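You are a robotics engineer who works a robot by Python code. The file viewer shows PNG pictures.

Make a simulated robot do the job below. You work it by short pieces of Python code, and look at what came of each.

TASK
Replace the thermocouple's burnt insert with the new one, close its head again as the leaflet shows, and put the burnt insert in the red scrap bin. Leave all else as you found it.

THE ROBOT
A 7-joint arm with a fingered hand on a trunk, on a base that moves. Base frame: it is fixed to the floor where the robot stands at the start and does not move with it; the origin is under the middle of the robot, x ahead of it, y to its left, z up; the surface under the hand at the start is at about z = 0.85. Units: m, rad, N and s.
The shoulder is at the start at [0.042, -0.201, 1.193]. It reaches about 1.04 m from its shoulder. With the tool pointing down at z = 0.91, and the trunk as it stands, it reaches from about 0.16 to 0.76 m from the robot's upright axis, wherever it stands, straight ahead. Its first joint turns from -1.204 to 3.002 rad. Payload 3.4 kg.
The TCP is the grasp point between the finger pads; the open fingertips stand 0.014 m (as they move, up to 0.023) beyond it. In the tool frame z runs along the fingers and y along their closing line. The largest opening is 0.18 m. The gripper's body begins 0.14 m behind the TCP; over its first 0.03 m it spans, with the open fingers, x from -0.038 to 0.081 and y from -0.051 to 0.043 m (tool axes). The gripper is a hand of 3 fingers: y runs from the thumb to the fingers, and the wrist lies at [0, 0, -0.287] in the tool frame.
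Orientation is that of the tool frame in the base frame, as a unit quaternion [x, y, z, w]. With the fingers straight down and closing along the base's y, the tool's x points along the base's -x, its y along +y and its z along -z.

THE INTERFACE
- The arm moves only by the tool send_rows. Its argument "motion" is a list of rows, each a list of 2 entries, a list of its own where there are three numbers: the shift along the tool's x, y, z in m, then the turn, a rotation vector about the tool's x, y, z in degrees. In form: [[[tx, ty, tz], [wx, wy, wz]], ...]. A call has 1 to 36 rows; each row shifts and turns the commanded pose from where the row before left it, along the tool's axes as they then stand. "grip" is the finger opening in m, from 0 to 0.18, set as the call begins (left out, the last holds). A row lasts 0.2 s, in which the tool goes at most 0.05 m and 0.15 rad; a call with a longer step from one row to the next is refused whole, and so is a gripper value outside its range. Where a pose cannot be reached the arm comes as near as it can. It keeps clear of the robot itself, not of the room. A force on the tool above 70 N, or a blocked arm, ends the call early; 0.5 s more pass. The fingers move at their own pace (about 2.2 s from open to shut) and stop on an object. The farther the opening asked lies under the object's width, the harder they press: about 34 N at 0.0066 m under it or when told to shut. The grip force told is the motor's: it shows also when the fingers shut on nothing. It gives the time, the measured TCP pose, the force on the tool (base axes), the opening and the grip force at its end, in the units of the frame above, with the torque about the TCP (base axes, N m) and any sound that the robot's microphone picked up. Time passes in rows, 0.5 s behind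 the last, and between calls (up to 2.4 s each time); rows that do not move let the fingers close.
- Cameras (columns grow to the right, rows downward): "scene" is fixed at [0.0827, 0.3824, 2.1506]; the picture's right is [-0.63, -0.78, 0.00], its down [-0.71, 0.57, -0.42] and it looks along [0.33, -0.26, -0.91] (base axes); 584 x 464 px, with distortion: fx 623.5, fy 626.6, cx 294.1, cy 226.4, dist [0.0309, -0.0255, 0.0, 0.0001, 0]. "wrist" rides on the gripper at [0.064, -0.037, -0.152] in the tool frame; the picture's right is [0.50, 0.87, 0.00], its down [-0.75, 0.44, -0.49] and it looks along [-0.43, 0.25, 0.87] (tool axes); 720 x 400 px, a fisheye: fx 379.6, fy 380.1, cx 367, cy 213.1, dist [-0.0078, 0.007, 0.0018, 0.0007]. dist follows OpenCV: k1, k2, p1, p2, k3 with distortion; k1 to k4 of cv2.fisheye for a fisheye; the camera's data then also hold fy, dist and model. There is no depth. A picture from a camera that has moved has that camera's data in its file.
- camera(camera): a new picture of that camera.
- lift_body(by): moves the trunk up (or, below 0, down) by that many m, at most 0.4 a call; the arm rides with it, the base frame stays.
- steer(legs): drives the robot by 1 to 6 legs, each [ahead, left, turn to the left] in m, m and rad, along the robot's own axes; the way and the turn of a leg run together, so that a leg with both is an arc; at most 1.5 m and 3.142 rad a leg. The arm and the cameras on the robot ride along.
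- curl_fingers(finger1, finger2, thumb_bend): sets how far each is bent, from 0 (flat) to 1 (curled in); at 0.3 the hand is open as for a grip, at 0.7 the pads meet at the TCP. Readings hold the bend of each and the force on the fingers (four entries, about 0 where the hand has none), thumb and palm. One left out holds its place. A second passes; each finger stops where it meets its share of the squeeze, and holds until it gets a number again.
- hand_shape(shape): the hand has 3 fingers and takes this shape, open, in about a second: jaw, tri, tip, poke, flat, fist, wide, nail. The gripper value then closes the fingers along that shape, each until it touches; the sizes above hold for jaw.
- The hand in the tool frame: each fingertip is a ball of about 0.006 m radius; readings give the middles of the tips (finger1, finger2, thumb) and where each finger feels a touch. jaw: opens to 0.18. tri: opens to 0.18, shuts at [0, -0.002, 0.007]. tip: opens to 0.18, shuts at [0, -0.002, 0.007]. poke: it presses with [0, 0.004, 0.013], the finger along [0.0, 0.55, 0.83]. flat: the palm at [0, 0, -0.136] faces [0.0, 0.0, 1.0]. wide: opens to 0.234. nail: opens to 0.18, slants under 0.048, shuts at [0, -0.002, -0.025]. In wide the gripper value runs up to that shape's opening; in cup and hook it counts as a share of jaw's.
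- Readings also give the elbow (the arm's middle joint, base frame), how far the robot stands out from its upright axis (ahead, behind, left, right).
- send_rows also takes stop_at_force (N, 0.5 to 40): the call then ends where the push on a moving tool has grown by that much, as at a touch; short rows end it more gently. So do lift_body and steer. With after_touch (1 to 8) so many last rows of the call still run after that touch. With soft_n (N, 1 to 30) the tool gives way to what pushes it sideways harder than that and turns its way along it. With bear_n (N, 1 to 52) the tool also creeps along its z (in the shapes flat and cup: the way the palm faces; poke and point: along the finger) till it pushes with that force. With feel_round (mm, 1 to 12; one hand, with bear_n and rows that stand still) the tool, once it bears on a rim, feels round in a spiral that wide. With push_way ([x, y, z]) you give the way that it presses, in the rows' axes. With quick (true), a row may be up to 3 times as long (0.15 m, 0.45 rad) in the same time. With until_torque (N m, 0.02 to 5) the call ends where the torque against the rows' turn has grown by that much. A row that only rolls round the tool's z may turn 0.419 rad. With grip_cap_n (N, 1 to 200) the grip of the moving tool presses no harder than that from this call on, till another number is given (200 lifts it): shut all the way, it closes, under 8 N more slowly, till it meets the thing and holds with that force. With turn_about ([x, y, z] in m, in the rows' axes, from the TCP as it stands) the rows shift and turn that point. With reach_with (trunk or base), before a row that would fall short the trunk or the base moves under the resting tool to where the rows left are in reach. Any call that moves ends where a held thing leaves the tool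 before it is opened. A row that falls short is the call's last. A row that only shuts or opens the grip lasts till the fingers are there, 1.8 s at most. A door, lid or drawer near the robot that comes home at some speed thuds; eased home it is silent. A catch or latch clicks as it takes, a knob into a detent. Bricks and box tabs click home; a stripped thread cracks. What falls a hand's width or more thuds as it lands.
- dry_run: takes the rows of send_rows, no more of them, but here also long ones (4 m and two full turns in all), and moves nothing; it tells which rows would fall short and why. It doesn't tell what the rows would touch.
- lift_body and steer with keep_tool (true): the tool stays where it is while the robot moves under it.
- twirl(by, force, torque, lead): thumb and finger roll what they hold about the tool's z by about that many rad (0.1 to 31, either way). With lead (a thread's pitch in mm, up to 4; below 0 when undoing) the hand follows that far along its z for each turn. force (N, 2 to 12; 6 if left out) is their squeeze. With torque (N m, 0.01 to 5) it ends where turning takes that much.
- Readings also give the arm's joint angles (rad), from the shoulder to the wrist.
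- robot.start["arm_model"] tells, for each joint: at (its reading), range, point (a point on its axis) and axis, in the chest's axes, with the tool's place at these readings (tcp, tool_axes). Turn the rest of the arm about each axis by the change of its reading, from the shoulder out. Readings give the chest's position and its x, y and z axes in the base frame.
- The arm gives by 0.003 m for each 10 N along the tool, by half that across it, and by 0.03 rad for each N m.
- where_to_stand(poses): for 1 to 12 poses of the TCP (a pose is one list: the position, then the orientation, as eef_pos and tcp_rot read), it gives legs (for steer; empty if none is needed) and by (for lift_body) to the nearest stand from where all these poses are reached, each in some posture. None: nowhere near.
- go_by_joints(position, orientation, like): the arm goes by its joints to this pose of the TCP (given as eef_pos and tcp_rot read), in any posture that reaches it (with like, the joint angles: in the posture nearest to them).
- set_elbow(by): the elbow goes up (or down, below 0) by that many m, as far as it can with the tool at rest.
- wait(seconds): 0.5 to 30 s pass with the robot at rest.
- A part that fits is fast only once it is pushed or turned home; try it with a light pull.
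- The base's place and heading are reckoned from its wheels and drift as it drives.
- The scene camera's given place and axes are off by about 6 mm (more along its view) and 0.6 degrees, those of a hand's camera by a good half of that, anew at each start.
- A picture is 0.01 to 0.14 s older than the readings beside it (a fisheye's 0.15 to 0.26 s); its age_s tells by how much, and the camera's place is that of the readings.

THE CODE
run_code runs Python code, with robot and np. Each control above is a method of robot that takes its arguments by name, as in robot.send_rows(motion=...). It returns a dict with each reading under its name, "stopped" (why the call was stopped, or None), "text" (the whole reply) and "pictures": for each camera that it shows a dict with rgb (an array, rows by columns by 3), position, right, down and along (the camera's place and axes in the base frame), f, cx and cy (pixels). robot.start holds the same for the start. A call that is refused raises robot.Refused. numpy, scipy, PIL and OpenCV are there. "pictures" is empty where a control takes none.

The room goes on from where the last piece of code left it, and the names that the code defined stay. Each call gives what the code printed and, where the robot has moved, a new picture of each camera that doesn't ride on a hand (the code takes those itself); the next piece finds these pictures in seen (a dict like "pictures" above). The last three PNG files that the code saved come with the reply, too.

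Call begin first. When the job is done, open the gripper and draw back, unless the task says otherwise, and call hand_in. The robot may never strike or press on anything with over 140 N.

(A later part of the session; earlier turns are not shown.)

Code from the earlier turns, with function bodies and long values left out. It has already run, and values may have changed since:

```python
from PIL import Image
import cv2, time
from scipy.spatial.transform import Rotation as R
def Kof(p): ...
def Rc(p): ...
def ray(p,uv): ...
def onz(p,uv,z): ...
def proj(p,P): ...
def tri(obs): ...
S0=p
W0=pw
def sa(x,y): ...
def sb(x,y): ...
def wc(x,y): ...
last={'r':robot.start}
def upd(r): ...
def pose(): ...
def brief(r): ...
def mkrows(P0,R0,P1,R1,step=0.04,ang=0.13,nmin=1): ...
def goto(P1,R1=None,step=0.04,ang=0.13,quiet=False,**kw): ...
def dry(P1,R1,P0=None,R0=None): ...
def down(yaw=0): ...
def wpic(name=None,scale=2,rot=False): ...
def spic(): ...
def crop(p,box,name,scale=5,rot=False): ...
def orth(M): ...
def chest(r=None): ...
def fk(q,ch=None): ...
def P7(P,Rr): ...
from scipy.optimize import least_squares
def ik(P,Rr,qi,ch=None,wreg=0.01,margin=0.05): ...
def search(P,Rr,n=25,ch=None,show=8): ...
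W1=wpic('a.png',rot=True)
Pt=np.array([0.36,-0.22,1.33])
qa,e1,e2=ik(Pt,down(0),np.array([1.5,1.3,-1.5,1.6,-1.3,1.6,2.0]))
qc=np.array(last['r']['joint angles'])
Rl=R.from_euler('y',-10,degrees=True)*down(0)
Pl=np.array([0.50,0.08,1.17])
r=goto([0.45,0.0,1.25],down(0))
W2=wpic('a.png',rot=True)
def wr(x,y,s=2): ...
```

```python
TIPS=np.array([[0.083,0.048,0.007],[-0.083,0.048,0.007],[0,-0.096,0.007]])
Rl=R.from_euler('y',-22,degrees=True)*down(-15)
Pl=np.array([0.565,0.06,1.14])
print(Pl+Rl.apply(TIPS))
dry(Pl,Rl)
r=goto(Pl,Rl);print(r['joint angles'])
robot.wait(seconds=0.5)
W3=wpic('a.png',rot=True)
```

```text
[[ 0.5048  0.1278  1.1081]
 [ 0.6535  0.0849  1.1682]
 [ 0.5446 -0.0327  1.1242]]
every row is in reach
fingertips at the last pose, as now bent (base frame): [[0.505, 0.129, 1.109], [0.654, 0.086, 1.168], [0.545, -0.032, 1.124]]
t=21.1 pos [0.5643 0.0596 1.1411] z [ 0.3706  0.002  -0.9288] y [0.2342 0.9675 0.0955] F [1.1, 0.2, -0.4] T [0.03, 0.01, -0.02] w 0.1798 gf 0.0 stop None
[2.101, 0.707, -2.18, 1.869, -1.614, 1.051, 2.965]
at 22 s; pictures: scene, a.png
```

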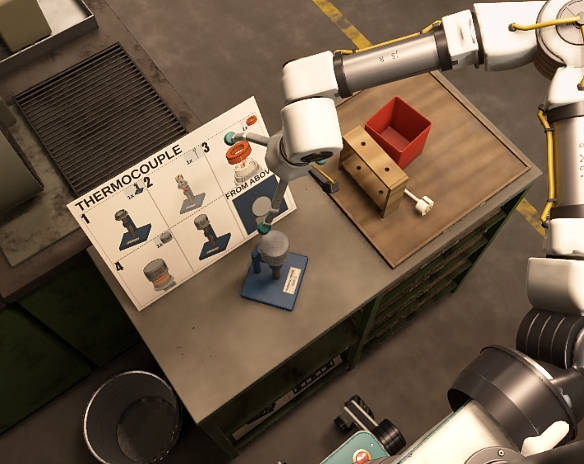

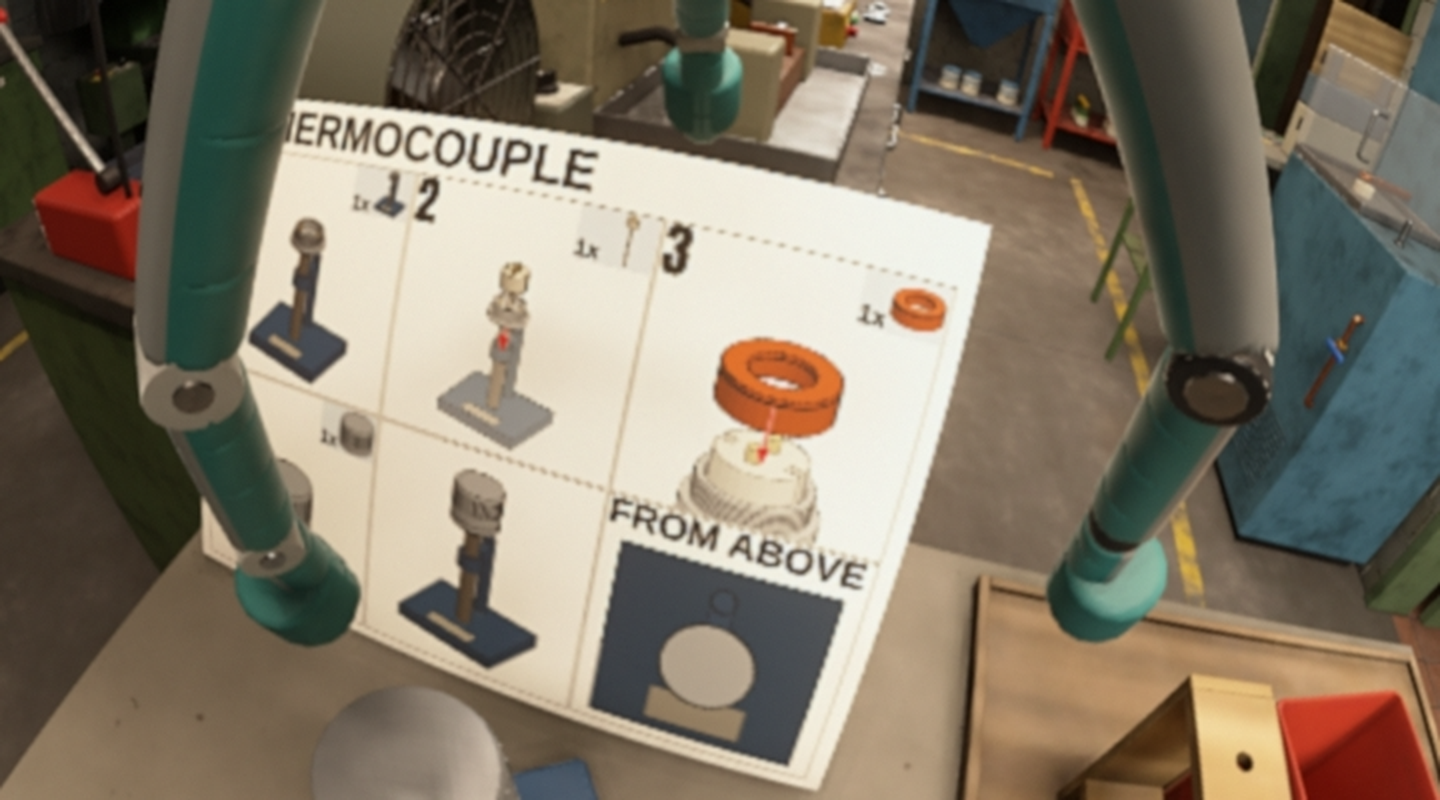

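```python
crop(W3,(270,120,520,290),'b.png',5,True)
Rl=R.from_euler('y',-10,degrees=True)*down(5)
Pl=np.array([0.575,0.22,1.13])
print(Pl+Rl.apply(TIPS))
dry(Pl,Rl)
r=goto([0.565,0.14,1.15],Rl)
r=goto(Pl,Rl);print(r['joint angles'])
robot.wait(seconds=0.5)
W4=wpic('a.png',rot=True)
```

```text
[[0.4907 0.2606 1.108 ]
 [0.6535 0.2751 1.1367]
 [0.5845 0.1244 1.1246]]
every row is in reach
fingertips at the last pose, as now bent (base frame): [[0.492, 0.262, 1.107], [0.655, 0.277, 1.136], [0.585, 0.126, 1.124]]
t=23.0 pos [0.5653 0.1408 1.149 ] z [ 0.1754  0.0016 -0.9845] y [-0.0851  0.9963 -0.0135] F [0.4, -0.3, -0.1] T [-0.03, -0.04, 0.01] w 0.1798 gf 0.0 stop None
t=24.3 pos [0.5749 0.2214 1.1277] z [ 0.1735  0.0013 -0.9848] y [-0.0831  0.9965 -0.0133] F [-0.8, -0.3, -0.4] T [0.0, 0.04, -0.02] w 0.1798 gf 0.0 stop None
[1.934, 0.305, -2.039, 1.48, -1.342, 1.183, 2.573]
at 25 s; pictures: scene, b.png, a.png
```

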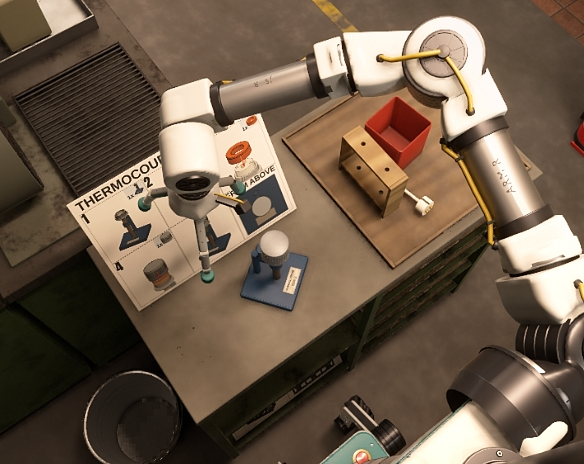

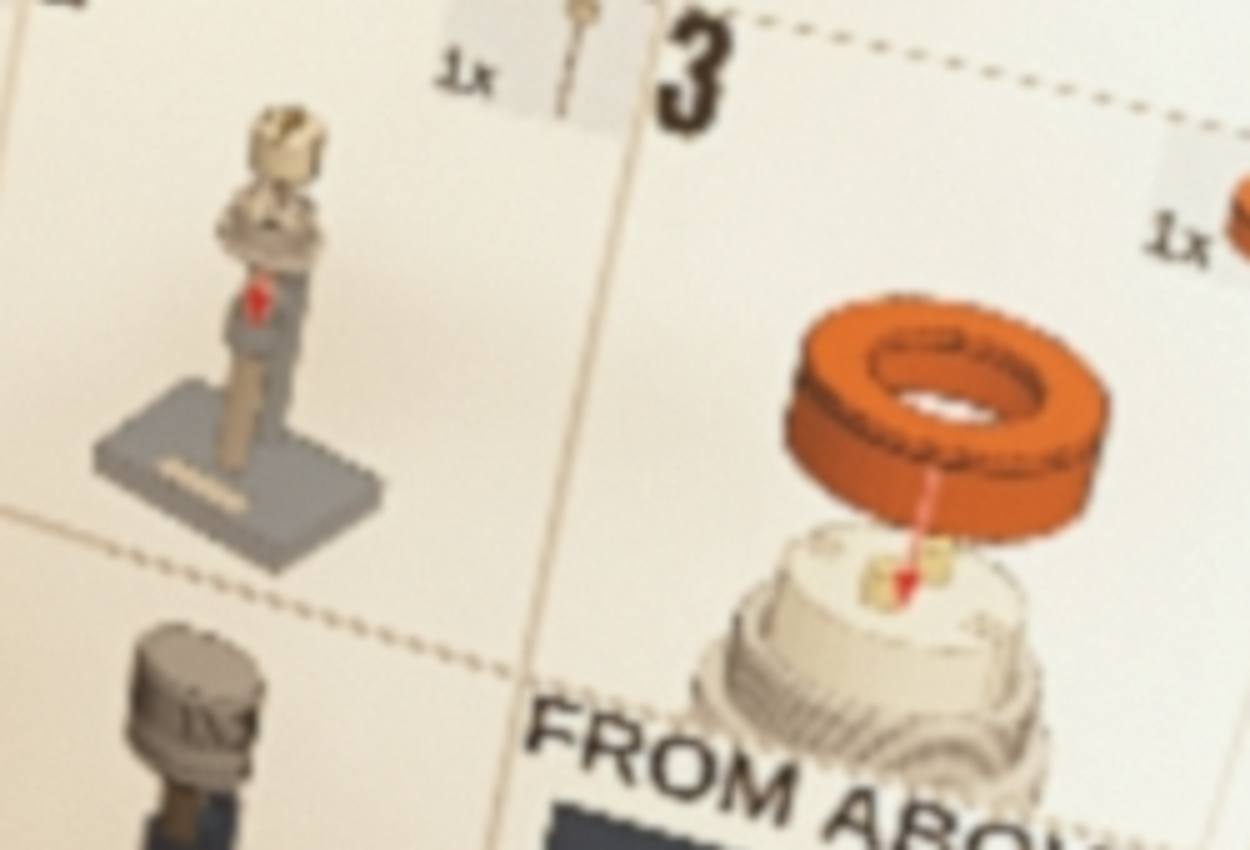

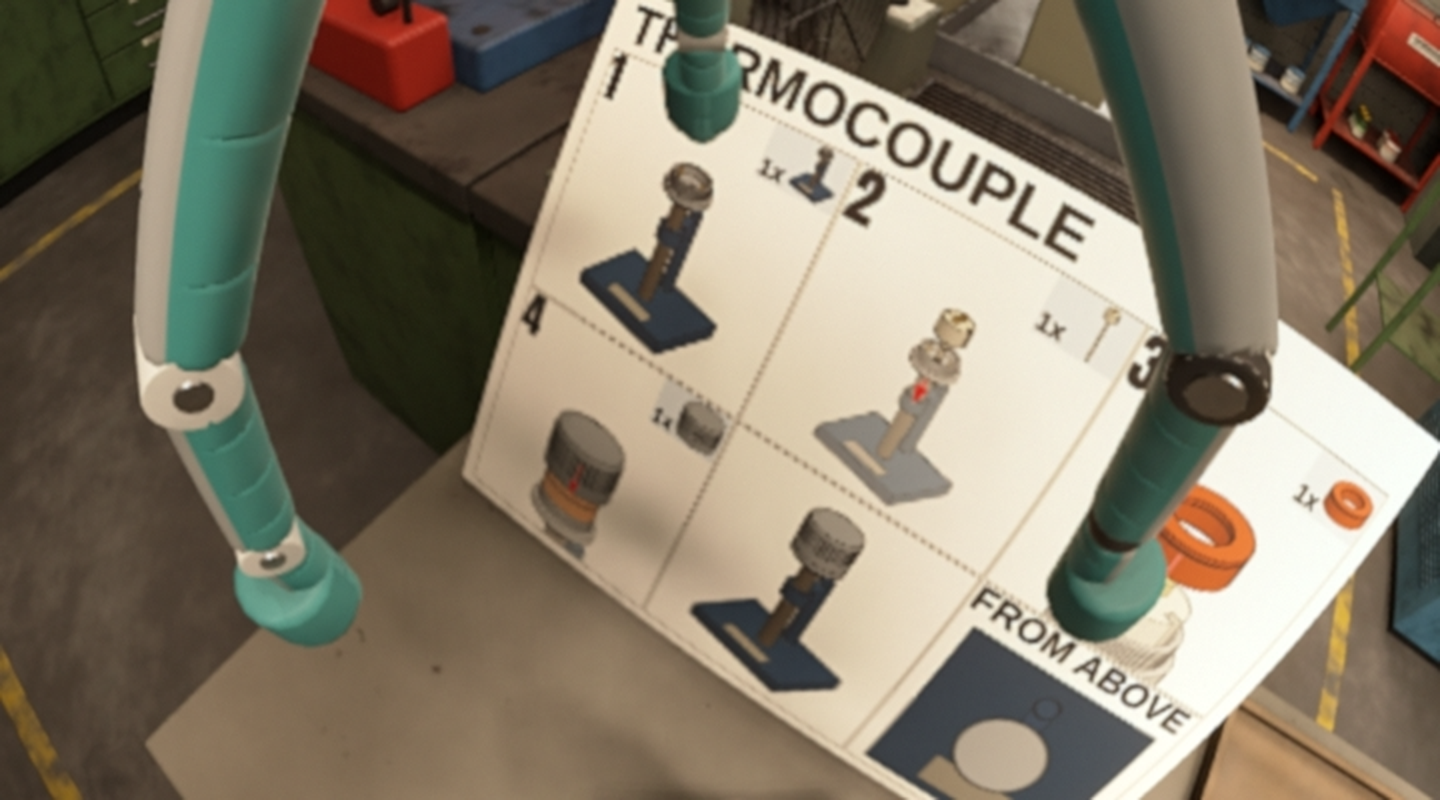

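```python
r=goto([0.53,0.15,1.17],down(10))
r=goto([0.49,0.12,1.12],down(10));print(r['joint angles'])
upd(robot.wait(seconds=0.5))
W5=wpic('a.png',rot=True)
for sh in ['tri','tip','nail','jaw']:
    r=upd(robot.hand_shape(shape=sh));print(sh,r['fingertips'],r['bend'],r['gripper_width'])
    r=upd(robot.send_rows(motion=[[[0,0,0],[0,0,0]]]*3,grip=0.035));print(sh,r['fingertips'],r['bend'],r['gripper_width'])
    if sh=='tip': wpic('b.png',rot=True)
    if sh=='nail': wpic('c.png',rot=True)
```

```text
t=26.7 pos [0.5302 0.1482 1.1735] z [ 0.004   0.0003 -1.    ] y [-0.1714  0.9852 -0.0003] F [0.4, 0.0, 0.7] T [0.02, 0.0, 0.03] w 0.1798 gf 0.1 stop None
t=28.4 pos [0.4924 0.1197 1.1194] z [-0.01   -0.0009 -0.9999] y [-0.1734  0.9849  0.0009] F [0.5, -0.1, -0.2] T [-0.05, -0.05, -0.02] w 0.1798 gf 0.0 stop None
[1.951, 0.574, -2.065, 1.716, -1.281, 1.269, 2.41]
tri [[0.0834, 0.0476, 0.0077], [-0.0828, 0.0481, 0.0065], [0.0, -0.0959, 0.0072]] [0.3, 0.3, 0.3] 0.1798
tri [[0.0208, 0.0122, 0.0073], [-0.0223, 0.0122, 0.0071], [0.0004, -0.0224, 0.0063]] [0.62, 0.62, 0.62] 0.0351
tip [[0.0826, 0.0485, 0.0071], [-0.0839, 0.048, 0.0073], [0.0006, -0.0961, 0.0085]] [0.3, 0.3, 0.29] 0.1794
tip [[0.0198, 0.0118, 0.0082], [-0.0202, 0.012, 0.0078], [-0.0005, -0.0244, 0.0082]] [0.62, 0.62, 0.63] 0.0327
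nail [[0.0825, 0.048, 0.0074], [-0.0834, 0.0487, 0.0075], [0.0003, -0.0961, 0.0075]] [0.3, 0.3, 0.3] 0.1794
nail [[0.0192, 0.0124, -0.0246], [-0.0196, 0.0119, -0.0242], [-0.0003, -0.0244, -0.0241]] [0.67, 0.67, 0.48] 0.0348
jaw [[0.0825, 0.0479, 0.0069], [-0.0827, 0.0477, 0.0068], [0.0007, -0.092, 0.0081]] [0.3, 0.3, 0.31] 0.1772
jaw [[0.0199, 0.0123, 0.0065], [-0.0194, 0.0113, 0.0073], [0.0002, -0.0241, 0.0082]] [0.63, 0.63, 0.63] 0.0332
at 44 s; pictures: scene, a.png, b.png, c.png
```

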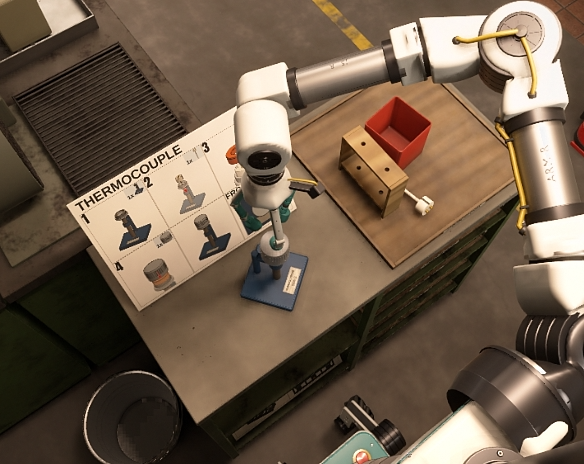

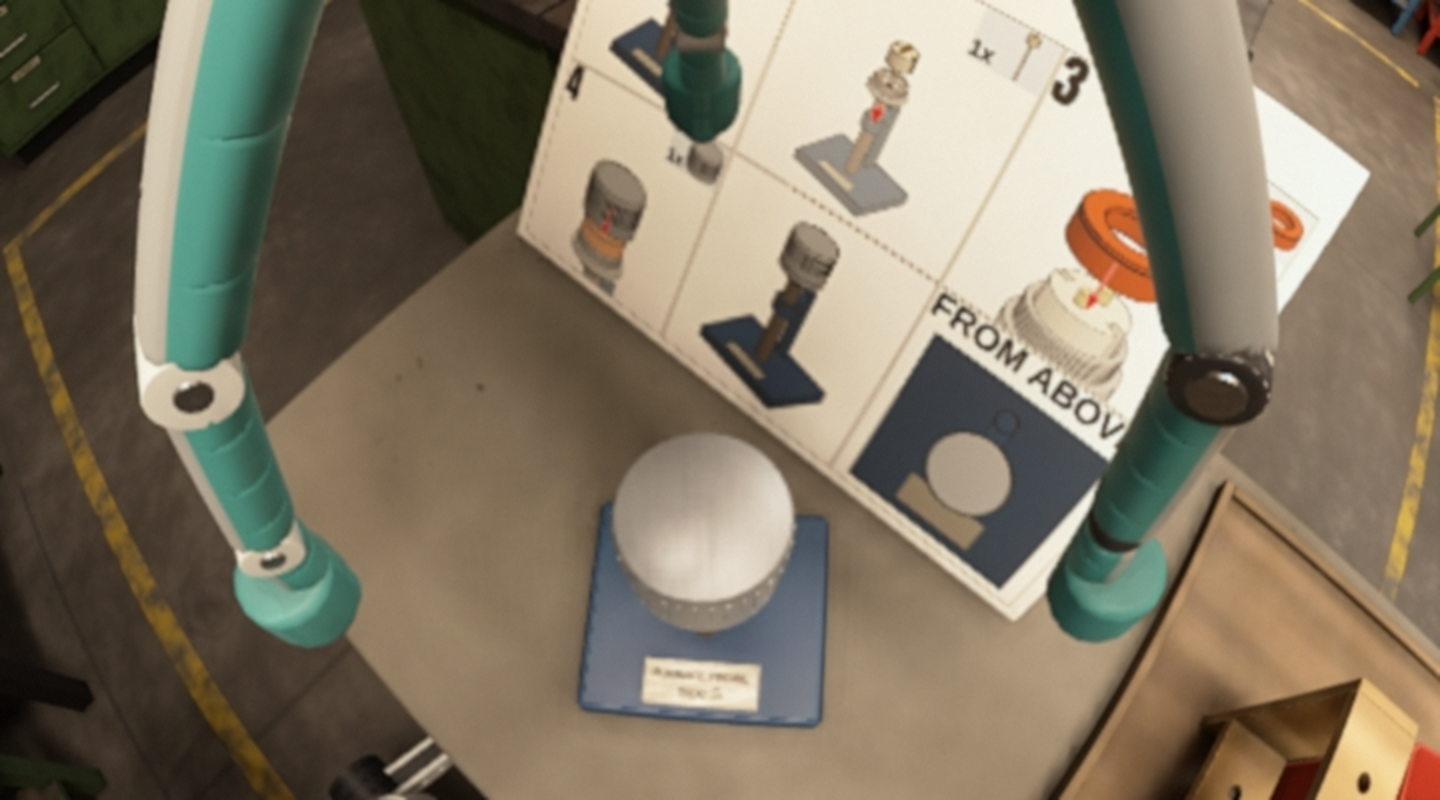

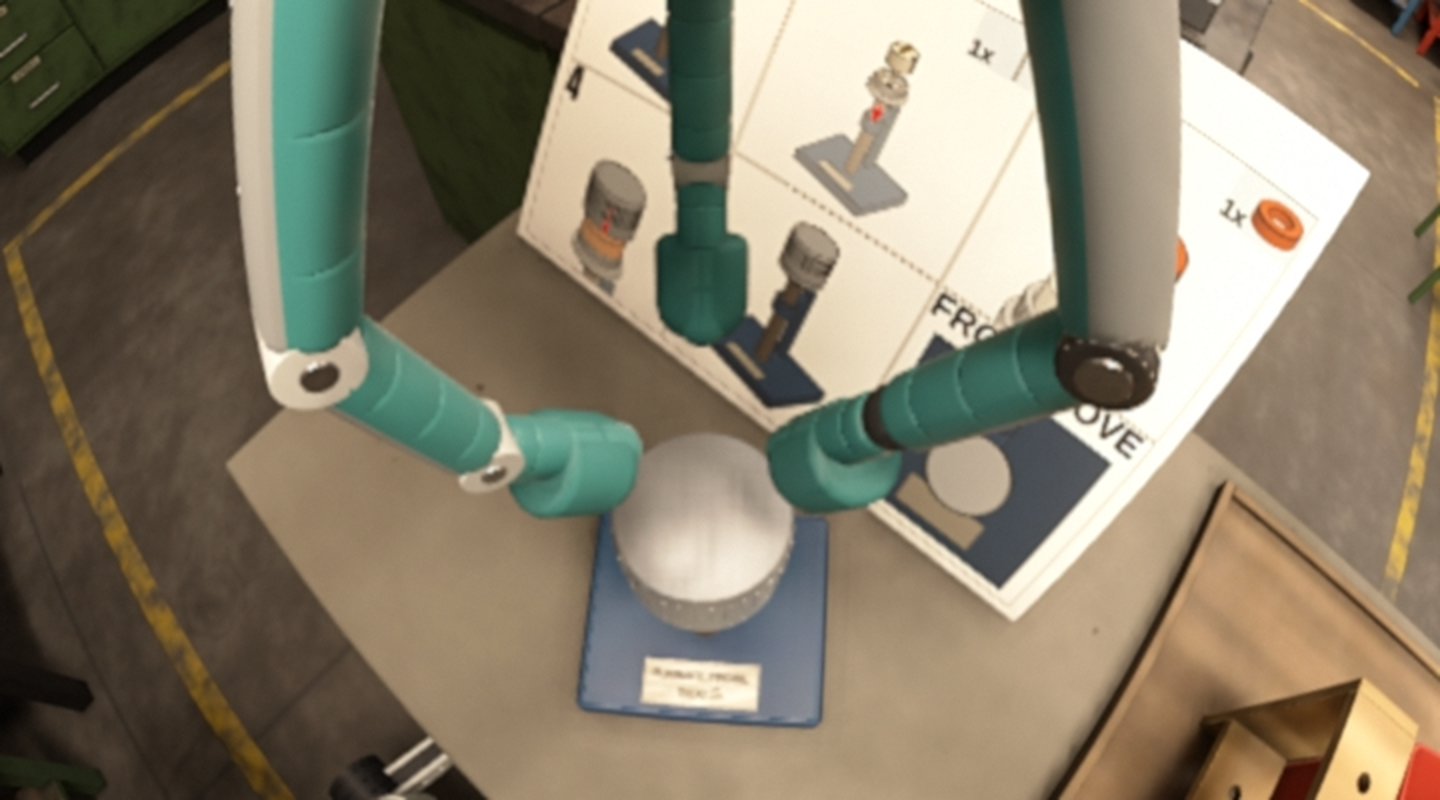

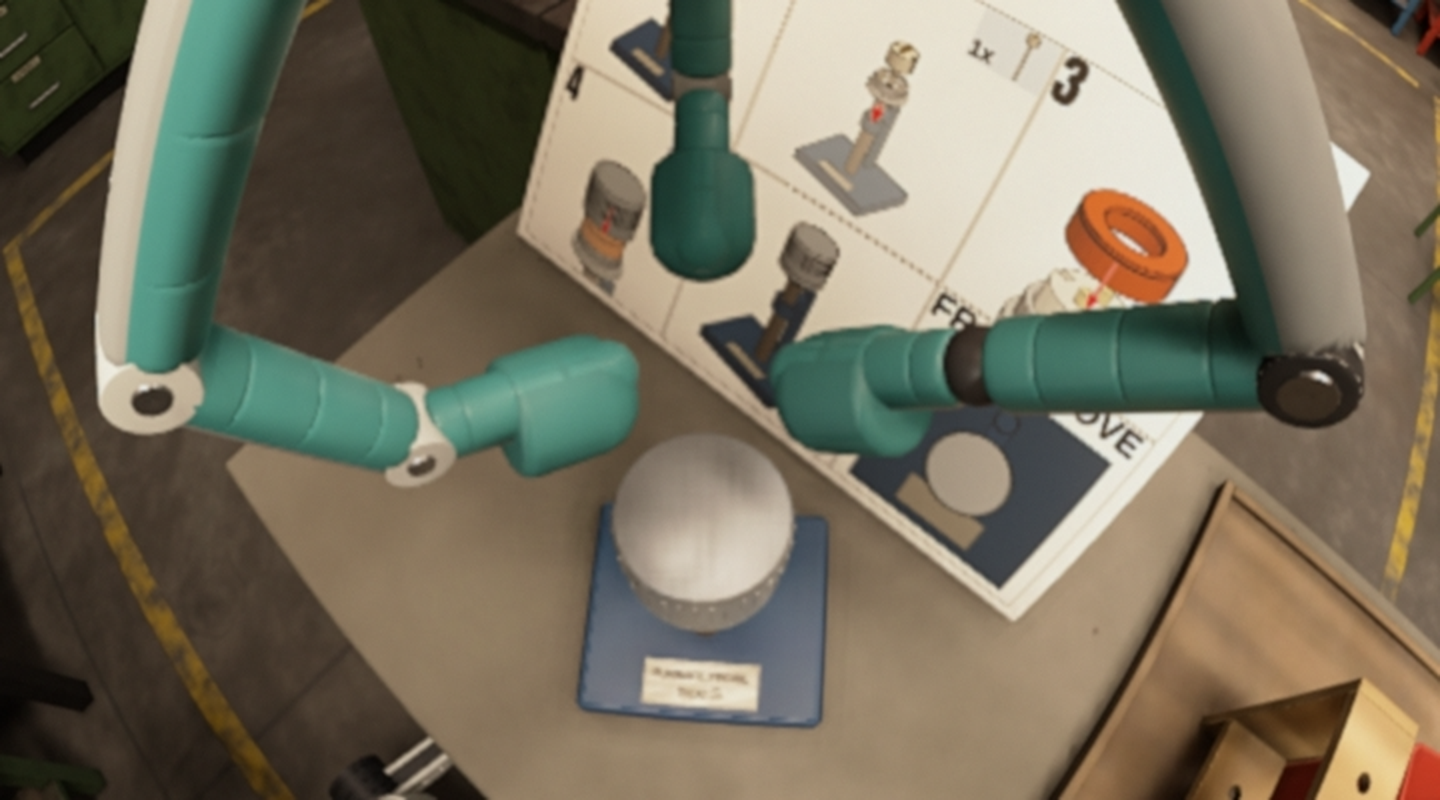

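```python
upd(robot.hand_shape(shape='tip'))
def snap():
    r=upd(robot.wait(seconds=0.5))
    p=wpic(); p['tcp']=np.array(r['eef_pos']);p['rot']=R.from_quat(r['tcp_rot']);p['r']={k:v for k,v in r.items() if k!='pictures'}
    return p
def sheet(ps,name,box=(0,0,720,400),scale=1,cols=2,rot=True):
    w=(box[2]-box[0])*scale;h=(box[3]-box[1])*scale
    rows=(len(ps)+cols-1)//cols
    S=Image.new('RGB',(w*cols,h*rows))
    for i,p in enumerate(ps):
        a=p['rgb'] if isinstance(p,dict) else p
        im=Image.fromarray(a).crop(box).resize((w,h),Image.BICUBIC)
        if rot: im=im.rotate(180)
        S.paste(im,((i%cols)*w,(i//cols)*h))
    S.save(name)
CV=[]
for yaw in [10,70,130,190,250]:
    r=goto([0.492,0.122,1.12],down(yaw));print(r['joint angles'])
    CV.append(snap())
sheet(CV,'a.png')
```

```text
t=45.6 pos [0.492  0.1215 1.12  ] z [ 0.004   0.0003 -1.    ] y [-0.1734  0.9849 -0.0003] F [0.1, 0.1, 0.0] T [-0.01, 0.02, -0.02] w 0.1788 gf 0.0 stop None
[1.955, 0.574, -2.065, 1.728, -1.292, 1.26, 2.424]
t=48.4 pos [0.4902 0.1219 1.1221] z [ 0.0016  0.0012 -1.    ] y [-0.9419  0.336  -0.0012] F [-0.6, 0.1, -0.1] T [0.0, 0.0, 0.0] w 0.1788 gf 0.0 stop None
[1.909, 0.59, -1.995, 1.721, -1.325, 1.311, 1.381]
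t=51.2 pos [0.4927 0.122  1.1177] z [ 0.001  -0.0027 -1.    ] y [-0.7667 -0.6421  0.001 ] F [-0.5, -0.9, -0.3] T [-0.01, 0.0, 0.0] w 0.1788 gf 0.0 stop None
[1.841, 0.604, -1.915, 1.716, -1.381, 1.36, 0.356]
t=54.0 pos [0.4929 0.1211 1.1222] z [-0.0002  0.002  -1.    ] y [ 0.1773 -0.9842 -0.002 ] F [-0.5, 0.1, 0.5] T [0.02, -0.02, 0.03] w 0.1788 gf 0.0 stop None
[1.798, 0.62, -1.848, 1.712, -1.41, 1.403, -0.695]
t=56.9 pos [0.4927 0.1228 1.1206] z [ 0.0034 -0.0049 -1.    ] y [ 0.9375 -0.348   0.0049] F [-0.2, -0.6, 0.7] T [-0.03, 0.01, 0.02] w 0.1788 gf 0.1 stop None
[1.756, 0.62, -1.796, 1.716, -1.449, 1.44, -1.717]
at 57 s; pictures: scene, a.png
```

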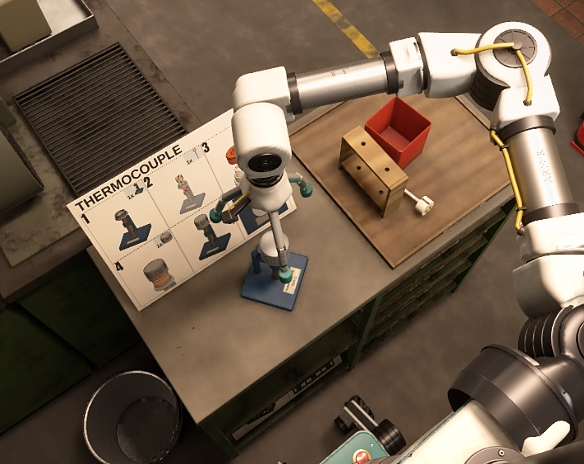

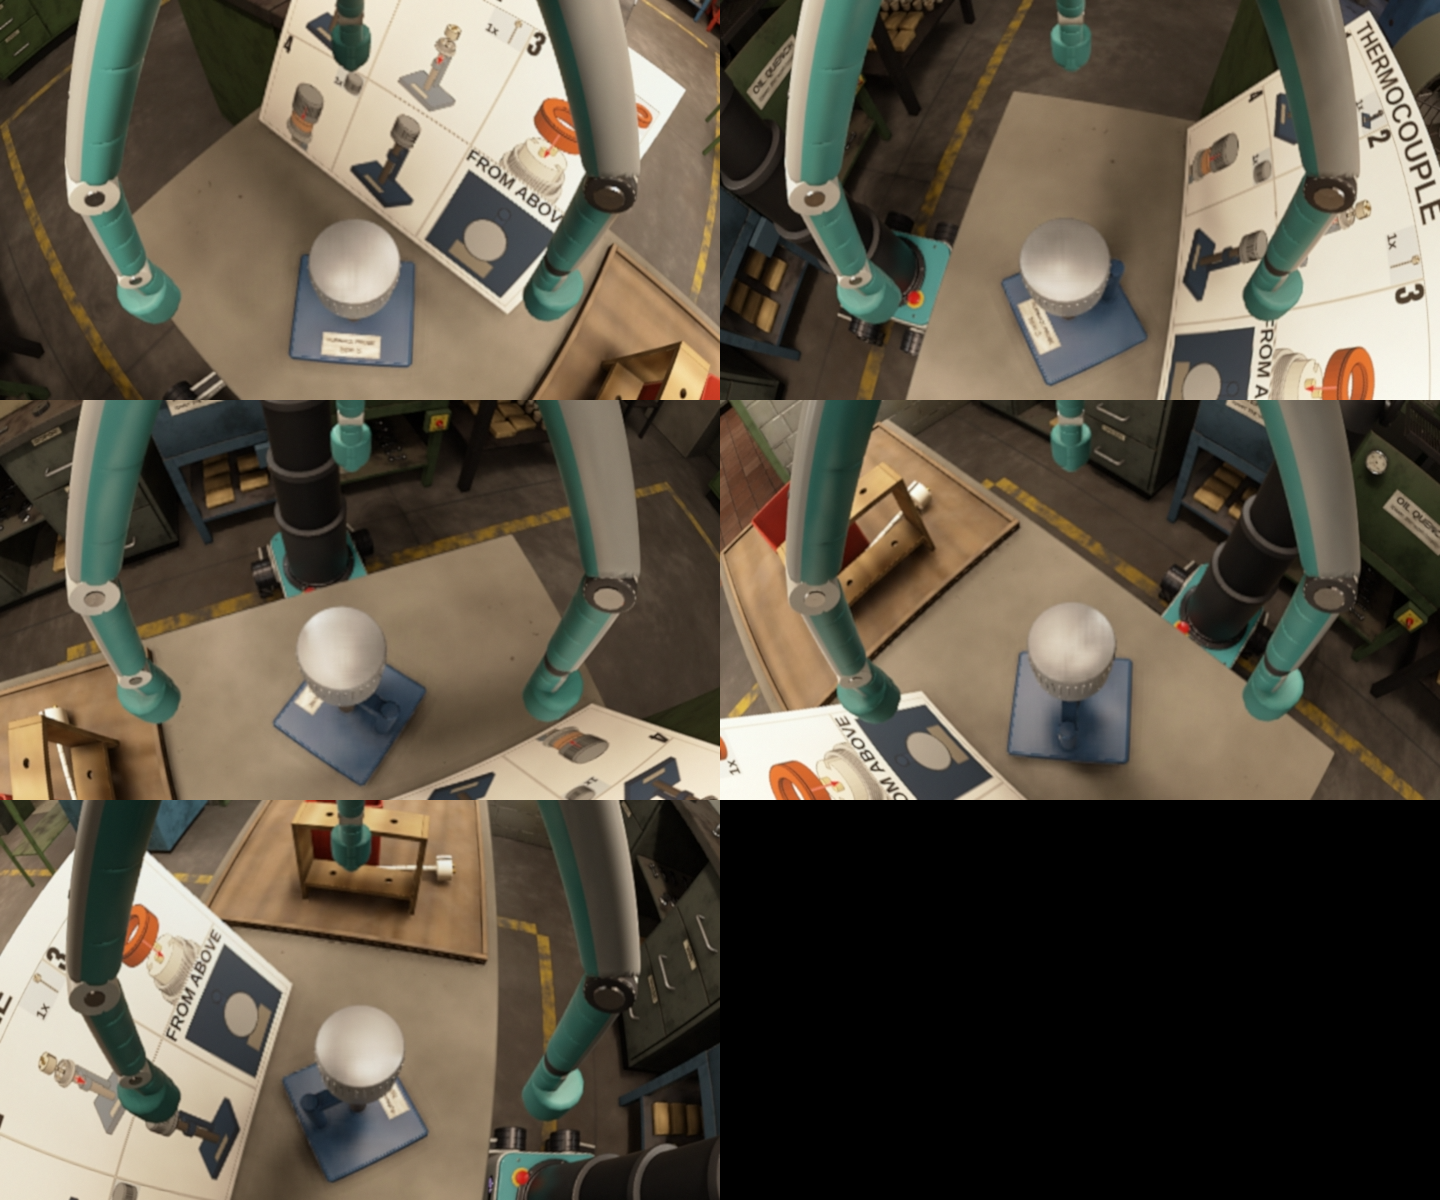

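```python
sift=cv2.SIFT_create(contrastThreshold=0.015)
def handmask():
    m=np.full((400,720),255,np.uint8)
    for poly in ([(60,0),(170,0),(130,190),(190,300),(170,330),(110,310),(60,190)],[(525,0),(635,0),(650,200),(590,325),(515,325),(515,280),(575,170)],[(325,0),(378,0),(378,78),(325,78)]):
        cv2.fillPoly(m,[np.array([(719-x,399-y) for x,y in poly])],0)
    return m
HM=handmask()
def feats(p):
    if 'kp' not in p:
        g=cv2.cvtColor(p['rgb'],cv2.COLOR_RGB2GRAY);g=cv2.resize(g,None,fx=2,fy=2,interpolation=cv2.INTER_CUBIC)
        k,d=sift.detectAndCompute(g,cv2.resize(HM,None,fx=2,fy=2))
        uv=np.array([x.pt for x in k])/2-0.375
        n=cv2.fisheye.undistortPoints(uv.reshape(-1,1,2),Kof(p),np.array(p['dist'],float)).reshape(-1,2)
        b=np.c_[n,np.ones(len(n))];b/=np.linalg.norm(b,axis=1)[:,None]
        p['kp']=(uv,d,b)
    return p['kp']
def epi(o1,d1,o2,d2):
    t=o2-o1;t=t/np.linalg.norm(t)
    n1=np.cross(t,d1);n2=np.cross(t,d2)
    return np.sum(n1*d2,1)/np.sqrt(np.sum(n1**2,1)+np.sum(n2**2,1))
def matchall(V):
    M=[]
    bf=cv2.BFMatcher()
    for i in range(len(V)):
        for j in range(i+1,len(V)):
            if np.linalg.norm(V[i]['position']-V[j]['position'])<0.02: continue
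            a=feats(V[i]);b=feats(V[j])
            ms=[m for m,n in bf.knnMatch(a[1],b[1],k=2) if m.distance<0.7*n.distance]
            if len(ms)<5: continue
            b1=a[2][[m.queryIdx for m in ms]];b2=b[2][[m.trainIdx for m in ms]]
            e=epi(V[i]['position'],b1@Rc(V[i]).T,V[j]['position'],b2@Rc(V[j]).T)
            ok=np.abs(e)<0.025
            if ok.sum()>=5:M.append((i,j,b1[ok],b2[ok]))
    return M
def calib(V,M,sp=0.001,sr=0.002):
    n=len(V);R0=[Rc(p) for p in V]
    def poses(x):
        out=[]
        for i in range(n):
            y=x[6+6*i:12+6*i]
            out.append((V[i]['position']+R0[i]@x[:3]+y[:3],R.from_rotvec(y[3:]).as_matrix()@R0[i]@R.from_rotvec(x[3:6]).as_matrix()))
        return out
    def f(x):
        ps=poses(x);e=[]
        for i,j,b1,b2 in M:
            z=epi(ps[i][0],b1@ps[i][1].T,ps[j][0],b2@ps[j][1].T)/0.0015
            e.append(np.sign(z)*np.sqrt(np.log1p(z*z)))
        e.append(x[:3]/0.003);e.append(x[3:6]/0.006)
        e.append((x[6:].reshape(-1,6)/np.array([sp]*3+[sr]*3)).ravel())
        return np.concatenate(e)
    s=least_squares(f,np.zeros(6+6*n),x_scale=0.001)
    cov=np.linalg.inv(s.jac.T@s.jac)
    return s.x,np.sqrt(np.diag(cov)),poses(s.x),s
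V=[W2,W3,W4,W5]+CV
M=matchall(V);print([(i,j,len(a)) for i,j,a,b in M])
x,sd,ps,s=calib(V,M);print(x[:6],sd[:6]);print(x[6:].reshape(-1,6));print(np.median(np.abs(s.fun)))
```

```text
[(0, 1, 127), (0, 2, 90), (0, 3, 145), (0, 4, 152), (0, 5, 103), (0, 6, 33), (0, 7, 36), (0, 8, 30), (1, 2, 164), (1, 3, 206), (1, 4, 208), (1, 5, 147), (1, 6, 15), (1, 7, 46), (1, 8, 115), (2, 3, 183), (2, 4, 186), (2, 5, 146), (2, 6, 33), (2, 7, 48), (3, 5, 178), (3, 6, 61), (3, 7, 66), (3, 8, 155), (4, 5, 170), (4, 6, 50), (4, 7, 68), (4, 8, 134), (5, 6, 73), (5, 7, 67), (5, 8, 71), (6, 7, 81), (6, 8, 25), (7, 8, 135)]
[-0.0006 -0.0058 -0.004  -0.002   0.0005  0.0039] [0.0004 0.0012 0.0018 0.0008 0.0019 0.0029]
[[ 0.0005 -0.0007  0.     -0.0032  0.0044  0.0005]
 [-0.0001 -0.     -0.0002  0.0003  0.0013  0.0004]
 [-0.0002 -0.0012  0.0002  0.0008 -0.0008 -0.002 ]
 [-0.0006  0.0002 -0.0002  0.0002 -0.0029 -0.0004]
 [-0.0001  0.0004 -0.0004  0.0007 -0.0015 -0.0012]
 [ 0.      0.0011  0.0013  0.0015  0.0007 -0.    ]
 [-0.0004  0.      0.0005  0.0004  0.0003  0.0019]
 [ 0.001  -0.0003 -0.001  -0.0008 -0.0005  0.0005]
 [-0.0001  0.0005 -0.0002  0.0004 -0.0012  0.0002]]
0.30696926680049264
at 57 s; pictures: none, as the robot has not moved
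```

```python
from scipy.ndimage import map_coordinates, gaussian_filter
DEL=x[:6].copy()
def cal(p,dl=None):
    dl=DEL if dl is None else dl
    q=dict(p);R0=Rc(p);R1=R0@R.from_rotvec(dl[3:]).as_matrix()
    q['position']=p['position']+R0@dl[:3];q['right'],q['down'],q['along']=R1.T
    return q
def withpose(p,ps):
    q=dict(p);q['position']=ps[0];q['right'],q['down'],q['along']=ps[1].T;return q
def circ(c,rad,n=72,a0=0,a1=360,Rm=None):
    a=np.radians(np.linspace(a0,a1,n,endpoint=False));X=rad*np.c_[np.cos(a),np.sin(a),0*a]
    if Rm is not None:X=X@Rm.T
    return np.array(c)+X
def overlay(p,curves,center=None,half=70,scale=5,cols=None,rot=True):
    if center is None: center=proj(p,np.mean(curves[0],0))[0]
    x0,y0=int(center[0]-half),int(center[1]-half)
    im=np.array(Image.fromarray(p['rgb']).crop((x0,y0,x0+2*half,y0+2*half)).resize((2*half*scale,2*half*scale),Image.BICUBIC))
    cols=cols or [(255,0,0),(0,255,0),(0,128,255),(255,255,0),(255,0,255),(0,255,255)]
    for k,C in enumerate(curves):
        for u in proj(p,C):
            cv2.circle(im,(int((u[0]-x0+.5)*scale),int((u[1]-y0+.5)*scale)),1,cols[k%len(cols)],-1)
    return im[::-1,::-1].copy() if rot else im
def tile(ims,name,cols=3):
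    h,w=ims[0].shape[:2];rows=(len(ims)+cols-1)//cols
    S=np.zeros((h*rows,w*min(cols,len(ims)),3),np.uint8)
    for i,a in enumerate(ims):S[(i//cols)*h:(i//cols+1)*h,(i%cols)*w:(i%cols+1)*w]=a
    Image.fromarray(S).save(name)
def fitcirc(ps,c,rad,win=4,iters=3,fixr=False,fixz=False,sel=None):
    c=np.array(c,float)
    for it in range(iters):
        obs=[]
        for p in ps:
            C=circ(c,rad,90);uv=proj(p,C);t=np.roll(uv,-1,0)-np.roll(uv,1,0);t/=np.linalg.norm(t,axis=1)[:,None];nn=np.c_[t[:,1],-t[:,0]]
            g=gaussian_filter(p['rgb'].astype(float),(0.6,0.6,0))
            ss=np.arange(-win,win+.01,0.25)
            for k in range(90):
                if sel is not None and not sel(p,C[k],c): continue
                pts=uv[k]+ss[:,None]*nn[k]
                pr=np.stack([map_coordinates(g[...,ch],[pts[:,1],pts[:,0]],order=1) for ch in range(3)],1)
                gr=np.linalg.norm(pr[4:]-pr[:-4],axis=1);m=np.argmax(gr)
                if gr[m]>6 and 0<m<len(gr)-1: obs.append(ray(p,pts[m+2]))
        O=np.array([o for o,d in obs]);D=np.array([d for o,d in obs])
        def f(x):
            z=c[2] if fixz else x[2]
            X=O+D*((z-O[:,2])/D[:,2])[:,None]
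            return np.r_[np.linalg.norm(X[:,:2]-x[:2],axis=1)-(rad if fixr else x[3]),1e-3*(x[2]-c[2]),1e-3*(x[3]-rad)]
        s=least_squares(f,np.r_[c,rad],loss='cauchy',f_scale=0.0004,x_scale=0.001)
        c=s.x[:3];rad=s.x[3];win=max(2,win-1)
    return c,rad,np.median(np.abs(s.fun)),len(obs)
CC=[withpose(p,ps[4+i]) for i,p in enumerate(CV)]
cen=[(354,263),(1065-720,261),(342,649-400),(1071-720,644-400),(360,1048-800)]
c0,res=tri([(p,(719-u,399-v)) for p,(u,v) in zip(CC,cen)]);print(c0,res)
c,rad,e,n=fitcirc(CC,c0,0.029);print(c,rad,e,n)
print(fitcirc([cal(p) for p in CV],c0,0.029)); print(fitcirc(CV,c0,0.029))
tile([overlay(p,[circ(c,rad),circ(c-[0,0,0.035],rad)],half=70,scale=3) for p in CC],'a.png')
```

```text
[0.4865 0.1172 1.0412] [0.0002 0.0003 0.0002 0.0003 0.0003]
[0.4866 0.1172 1.0475] 0.02767698450347911 0.00018276772463533646 420
(array([0.4868, 0.1165, 1.047 ]), np.float64(0.027657405730656906), np.float64(0.0002500421497467209), 345)
(array([0.4872, 0.1172, 1.0348]), np.float64(0.02855663223529453), np.float64(0.00035863335471717286), 148)
at 57 s; pictures: a.png
```

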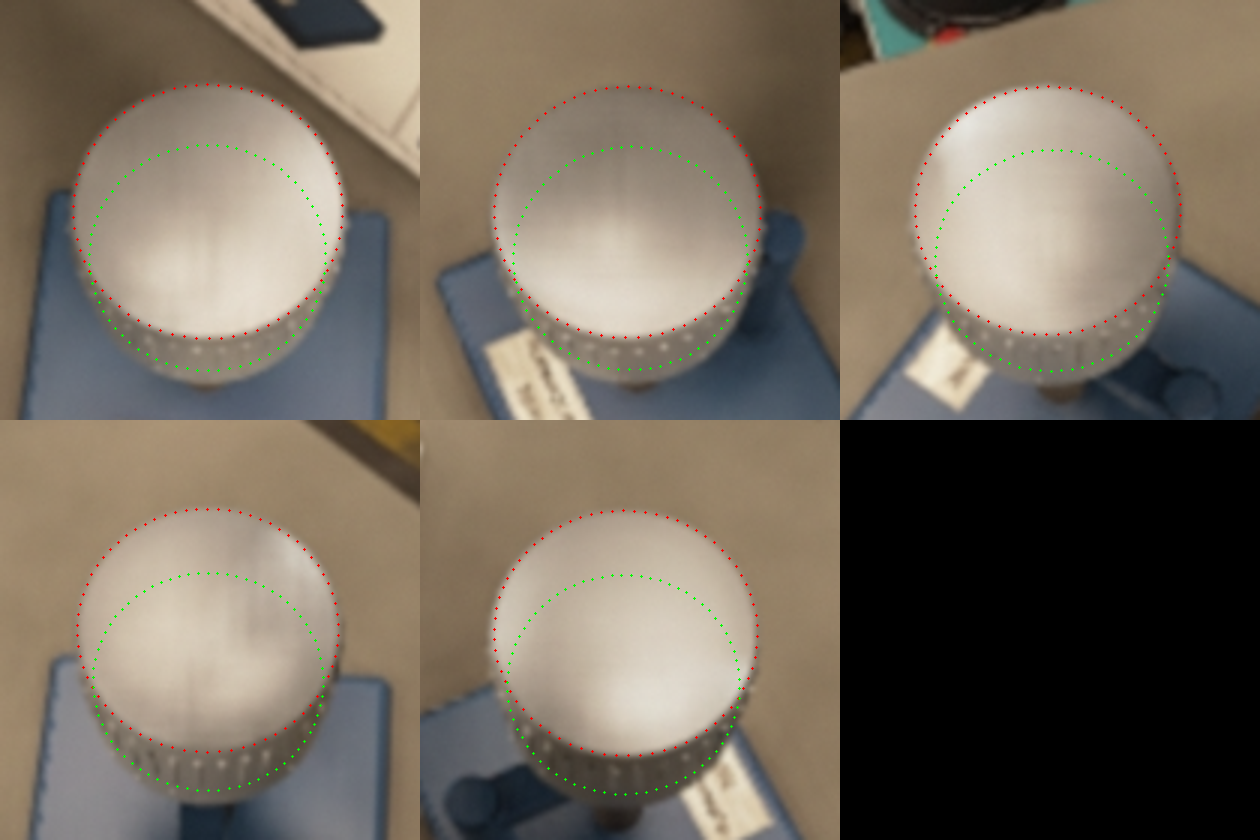

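```python
r=goto([0.487,0.05,1.16],down(60))
Rs=R.from_euler('x',45,degrees=True)*down(60)
print(np.array([0.48,0.04,1.07])+Rs.apply(TIPS))
dry([0.48,0.04,1.07],Rs)
r=goto([0.48,0.04,1.07],Rs);print(r['joint angles'])
SV=[snap()]
sheet(SV,'a.png',scale=2,cols=1)
```

```text
t=60.0 pos [0.4888 0.0926 1.1368] z [-0.0012  0.0026 -1.    ] y [0.628  0.7783 0.0012] F [-0.3, -0.2, -0.4] T [-0.02, 0.03, -0.02] w 0.1788 gf 0.0 stop None
[[0.3969 0.0111 1.0312]
 [0.4799 0.1127 1.1328]
 [0.5631 0.011  1.0311]]
would fall short: row 1, 2, 3, 4, 5, 6, 7 (row 1: joint 7 at its end (1 is at the shoulder); short by 0.012 m and 0.279 rad; another posture of the arm reaches the last pose; with reach_with the robot looks for a place from which the rows are in reach)
fingertips at the last pose, as now bent (base frame): [[0.397, 0.01, 1.031], [0.48, 0.113, 1.133], [0.563, 0.01, 1.032]]
t=60.4 pos [0.4893 0.0911 1.137 ] z [ 0.0026  0.0012 -1.    ] y [0.6265 0.7794 0.0026] F [0.2, -0.3, 0.5] T [0.01, -0.01, 0.01] w 0.1788 gf 0.0 stop None
[1.59, 0.71, -1.508, 1.745, -1.552, 1.642, -2.997]
at 61 s; pictures: scene, a.png
```

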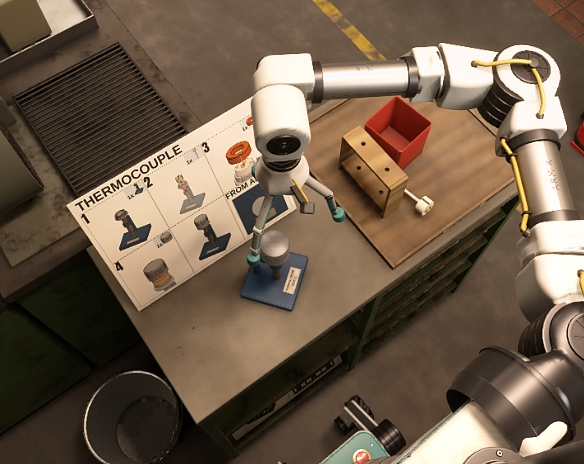

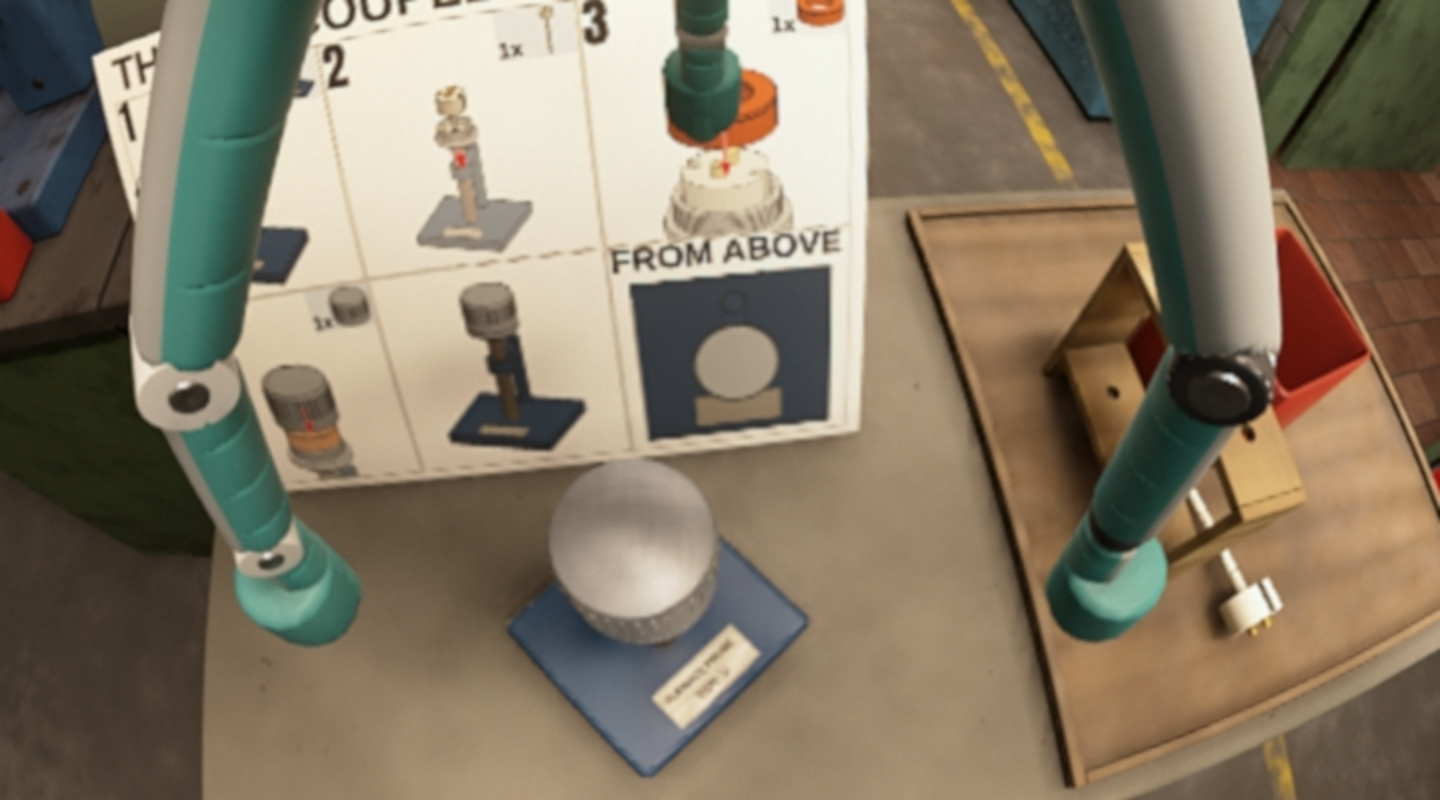

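```python
EXTRA=[SV[0]]
def path(P0,R0,P1,R1,q7,step=0.04,ang=0.13,nmin=1):
    rel=R0.inv()*R1
    z=rel.apply([0,0,1.]);ax=np.cross([0,0,1.],z);sn=np.linalg.norm(ax)
    sw=ax/sn*np.arctan2(sn,z[2]) if sn>1e-9 else np.zeros(3)
    tw=(R.from_rotvec(sw).inv()*rel).as_rotvec()[2]
    if q7+tw>3.15 and abs(tw)>0.6: tw-=2*np.pi
    elif q7+tw<-3.15 and abs(tw)>0.6: tw+=2*np.pi
    d=np.array(P1,float)-P0
    n=int(max(nmin,np.ceil(np.linalg.norm(d)/step),np.ceil(np.hypot(np.linalg.norm(sw),tw)/ang)))
    rows=[];Rk=R0
    for i in range(1,n+1):
        Rn=R0*R.from_rotvec(sw*i/n)*R.from_rotvec([0,0,tw*i/n])
        rows.append([list(map(float,Rk.inv().apply(d/n))),list(map(float,np.degrees((Rk.inv()*Rn).as_rotvec())))])
        Rk=Rn
    return rows
def goto(P1,R1=None,step=0.04,ang=0.13,quiet=False,**kw):
    P0,R0=pose()
    if R1 is None:R1=R0
    if P1 is None:P1=P0
    rows=path(P0,R0,P1,R1,last['r']['joint angles'][6],step,ang)
    for i in range(0,len(rows),36):
        r=upd(robot.send_rows(motion=rows[i:i+36],**kw))
        if r['stopped']:break
    if not quiet: brief(r)
    e=np.linalg.norm(np.array(r['eef_pos'])-P1);ea=(R.from_quat(r['tcp_rot']).inv()*R1).magnitude()
    if (e>0.01 or ea>0.05) and not r['stopped']:
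        print(r['text']);raise RuntimeError('fell short %.3f %.3f'%(e,ea))
    return r
def dry(P1,R1):
    a,b=pose()
    t=robot.dry_run(motion=path(a,b,P1,R1,last['r']['joint angles'][6],0.1,0.3))['text'];print(t.split('\n')[0]);return 'every row is in reach' in t
r=goto([0.487,0.05,1.16],down(60));print(r['joint angles'])
if dry([0.48,0.04,1.07],Rs):
    r=goto([0.48,0.04,1.07],Rs);print(r['joint angles'])
    SV=[snap()]
    sheet(SV,'a.png',scale=2,cols=1)
```

```text
t=68.7 pos [0.4864 0.0526 1.1583] z [ 0.0017  0.001  -1.    ] y [-0.8683  0.4961 -0.001 ] F [-0.2, -0.8, 0.3] T [-0.01, 0.01, -0.03] w 0.1788 gf 0.1 stop None
[1.546, 0.803, -1.456, 1.775, -1.574, 1.67, 1.489]
every row is in reach
t=71.3 pos [0.4795 0.0386 1.0702] z [ 0.0039  0.7024 -0.7118] y [-0.8649  0.3597  0.3501] F [-0.6, -0.3, 0.2] T [0.03, -0.02, -0.01] w 0.1788 gf 0.0 stop None
[1.005, 1.178, -1.3, 1.686, -1.037, 1.051, 0.733]
at 72 s; pictures: scene, a.png
```

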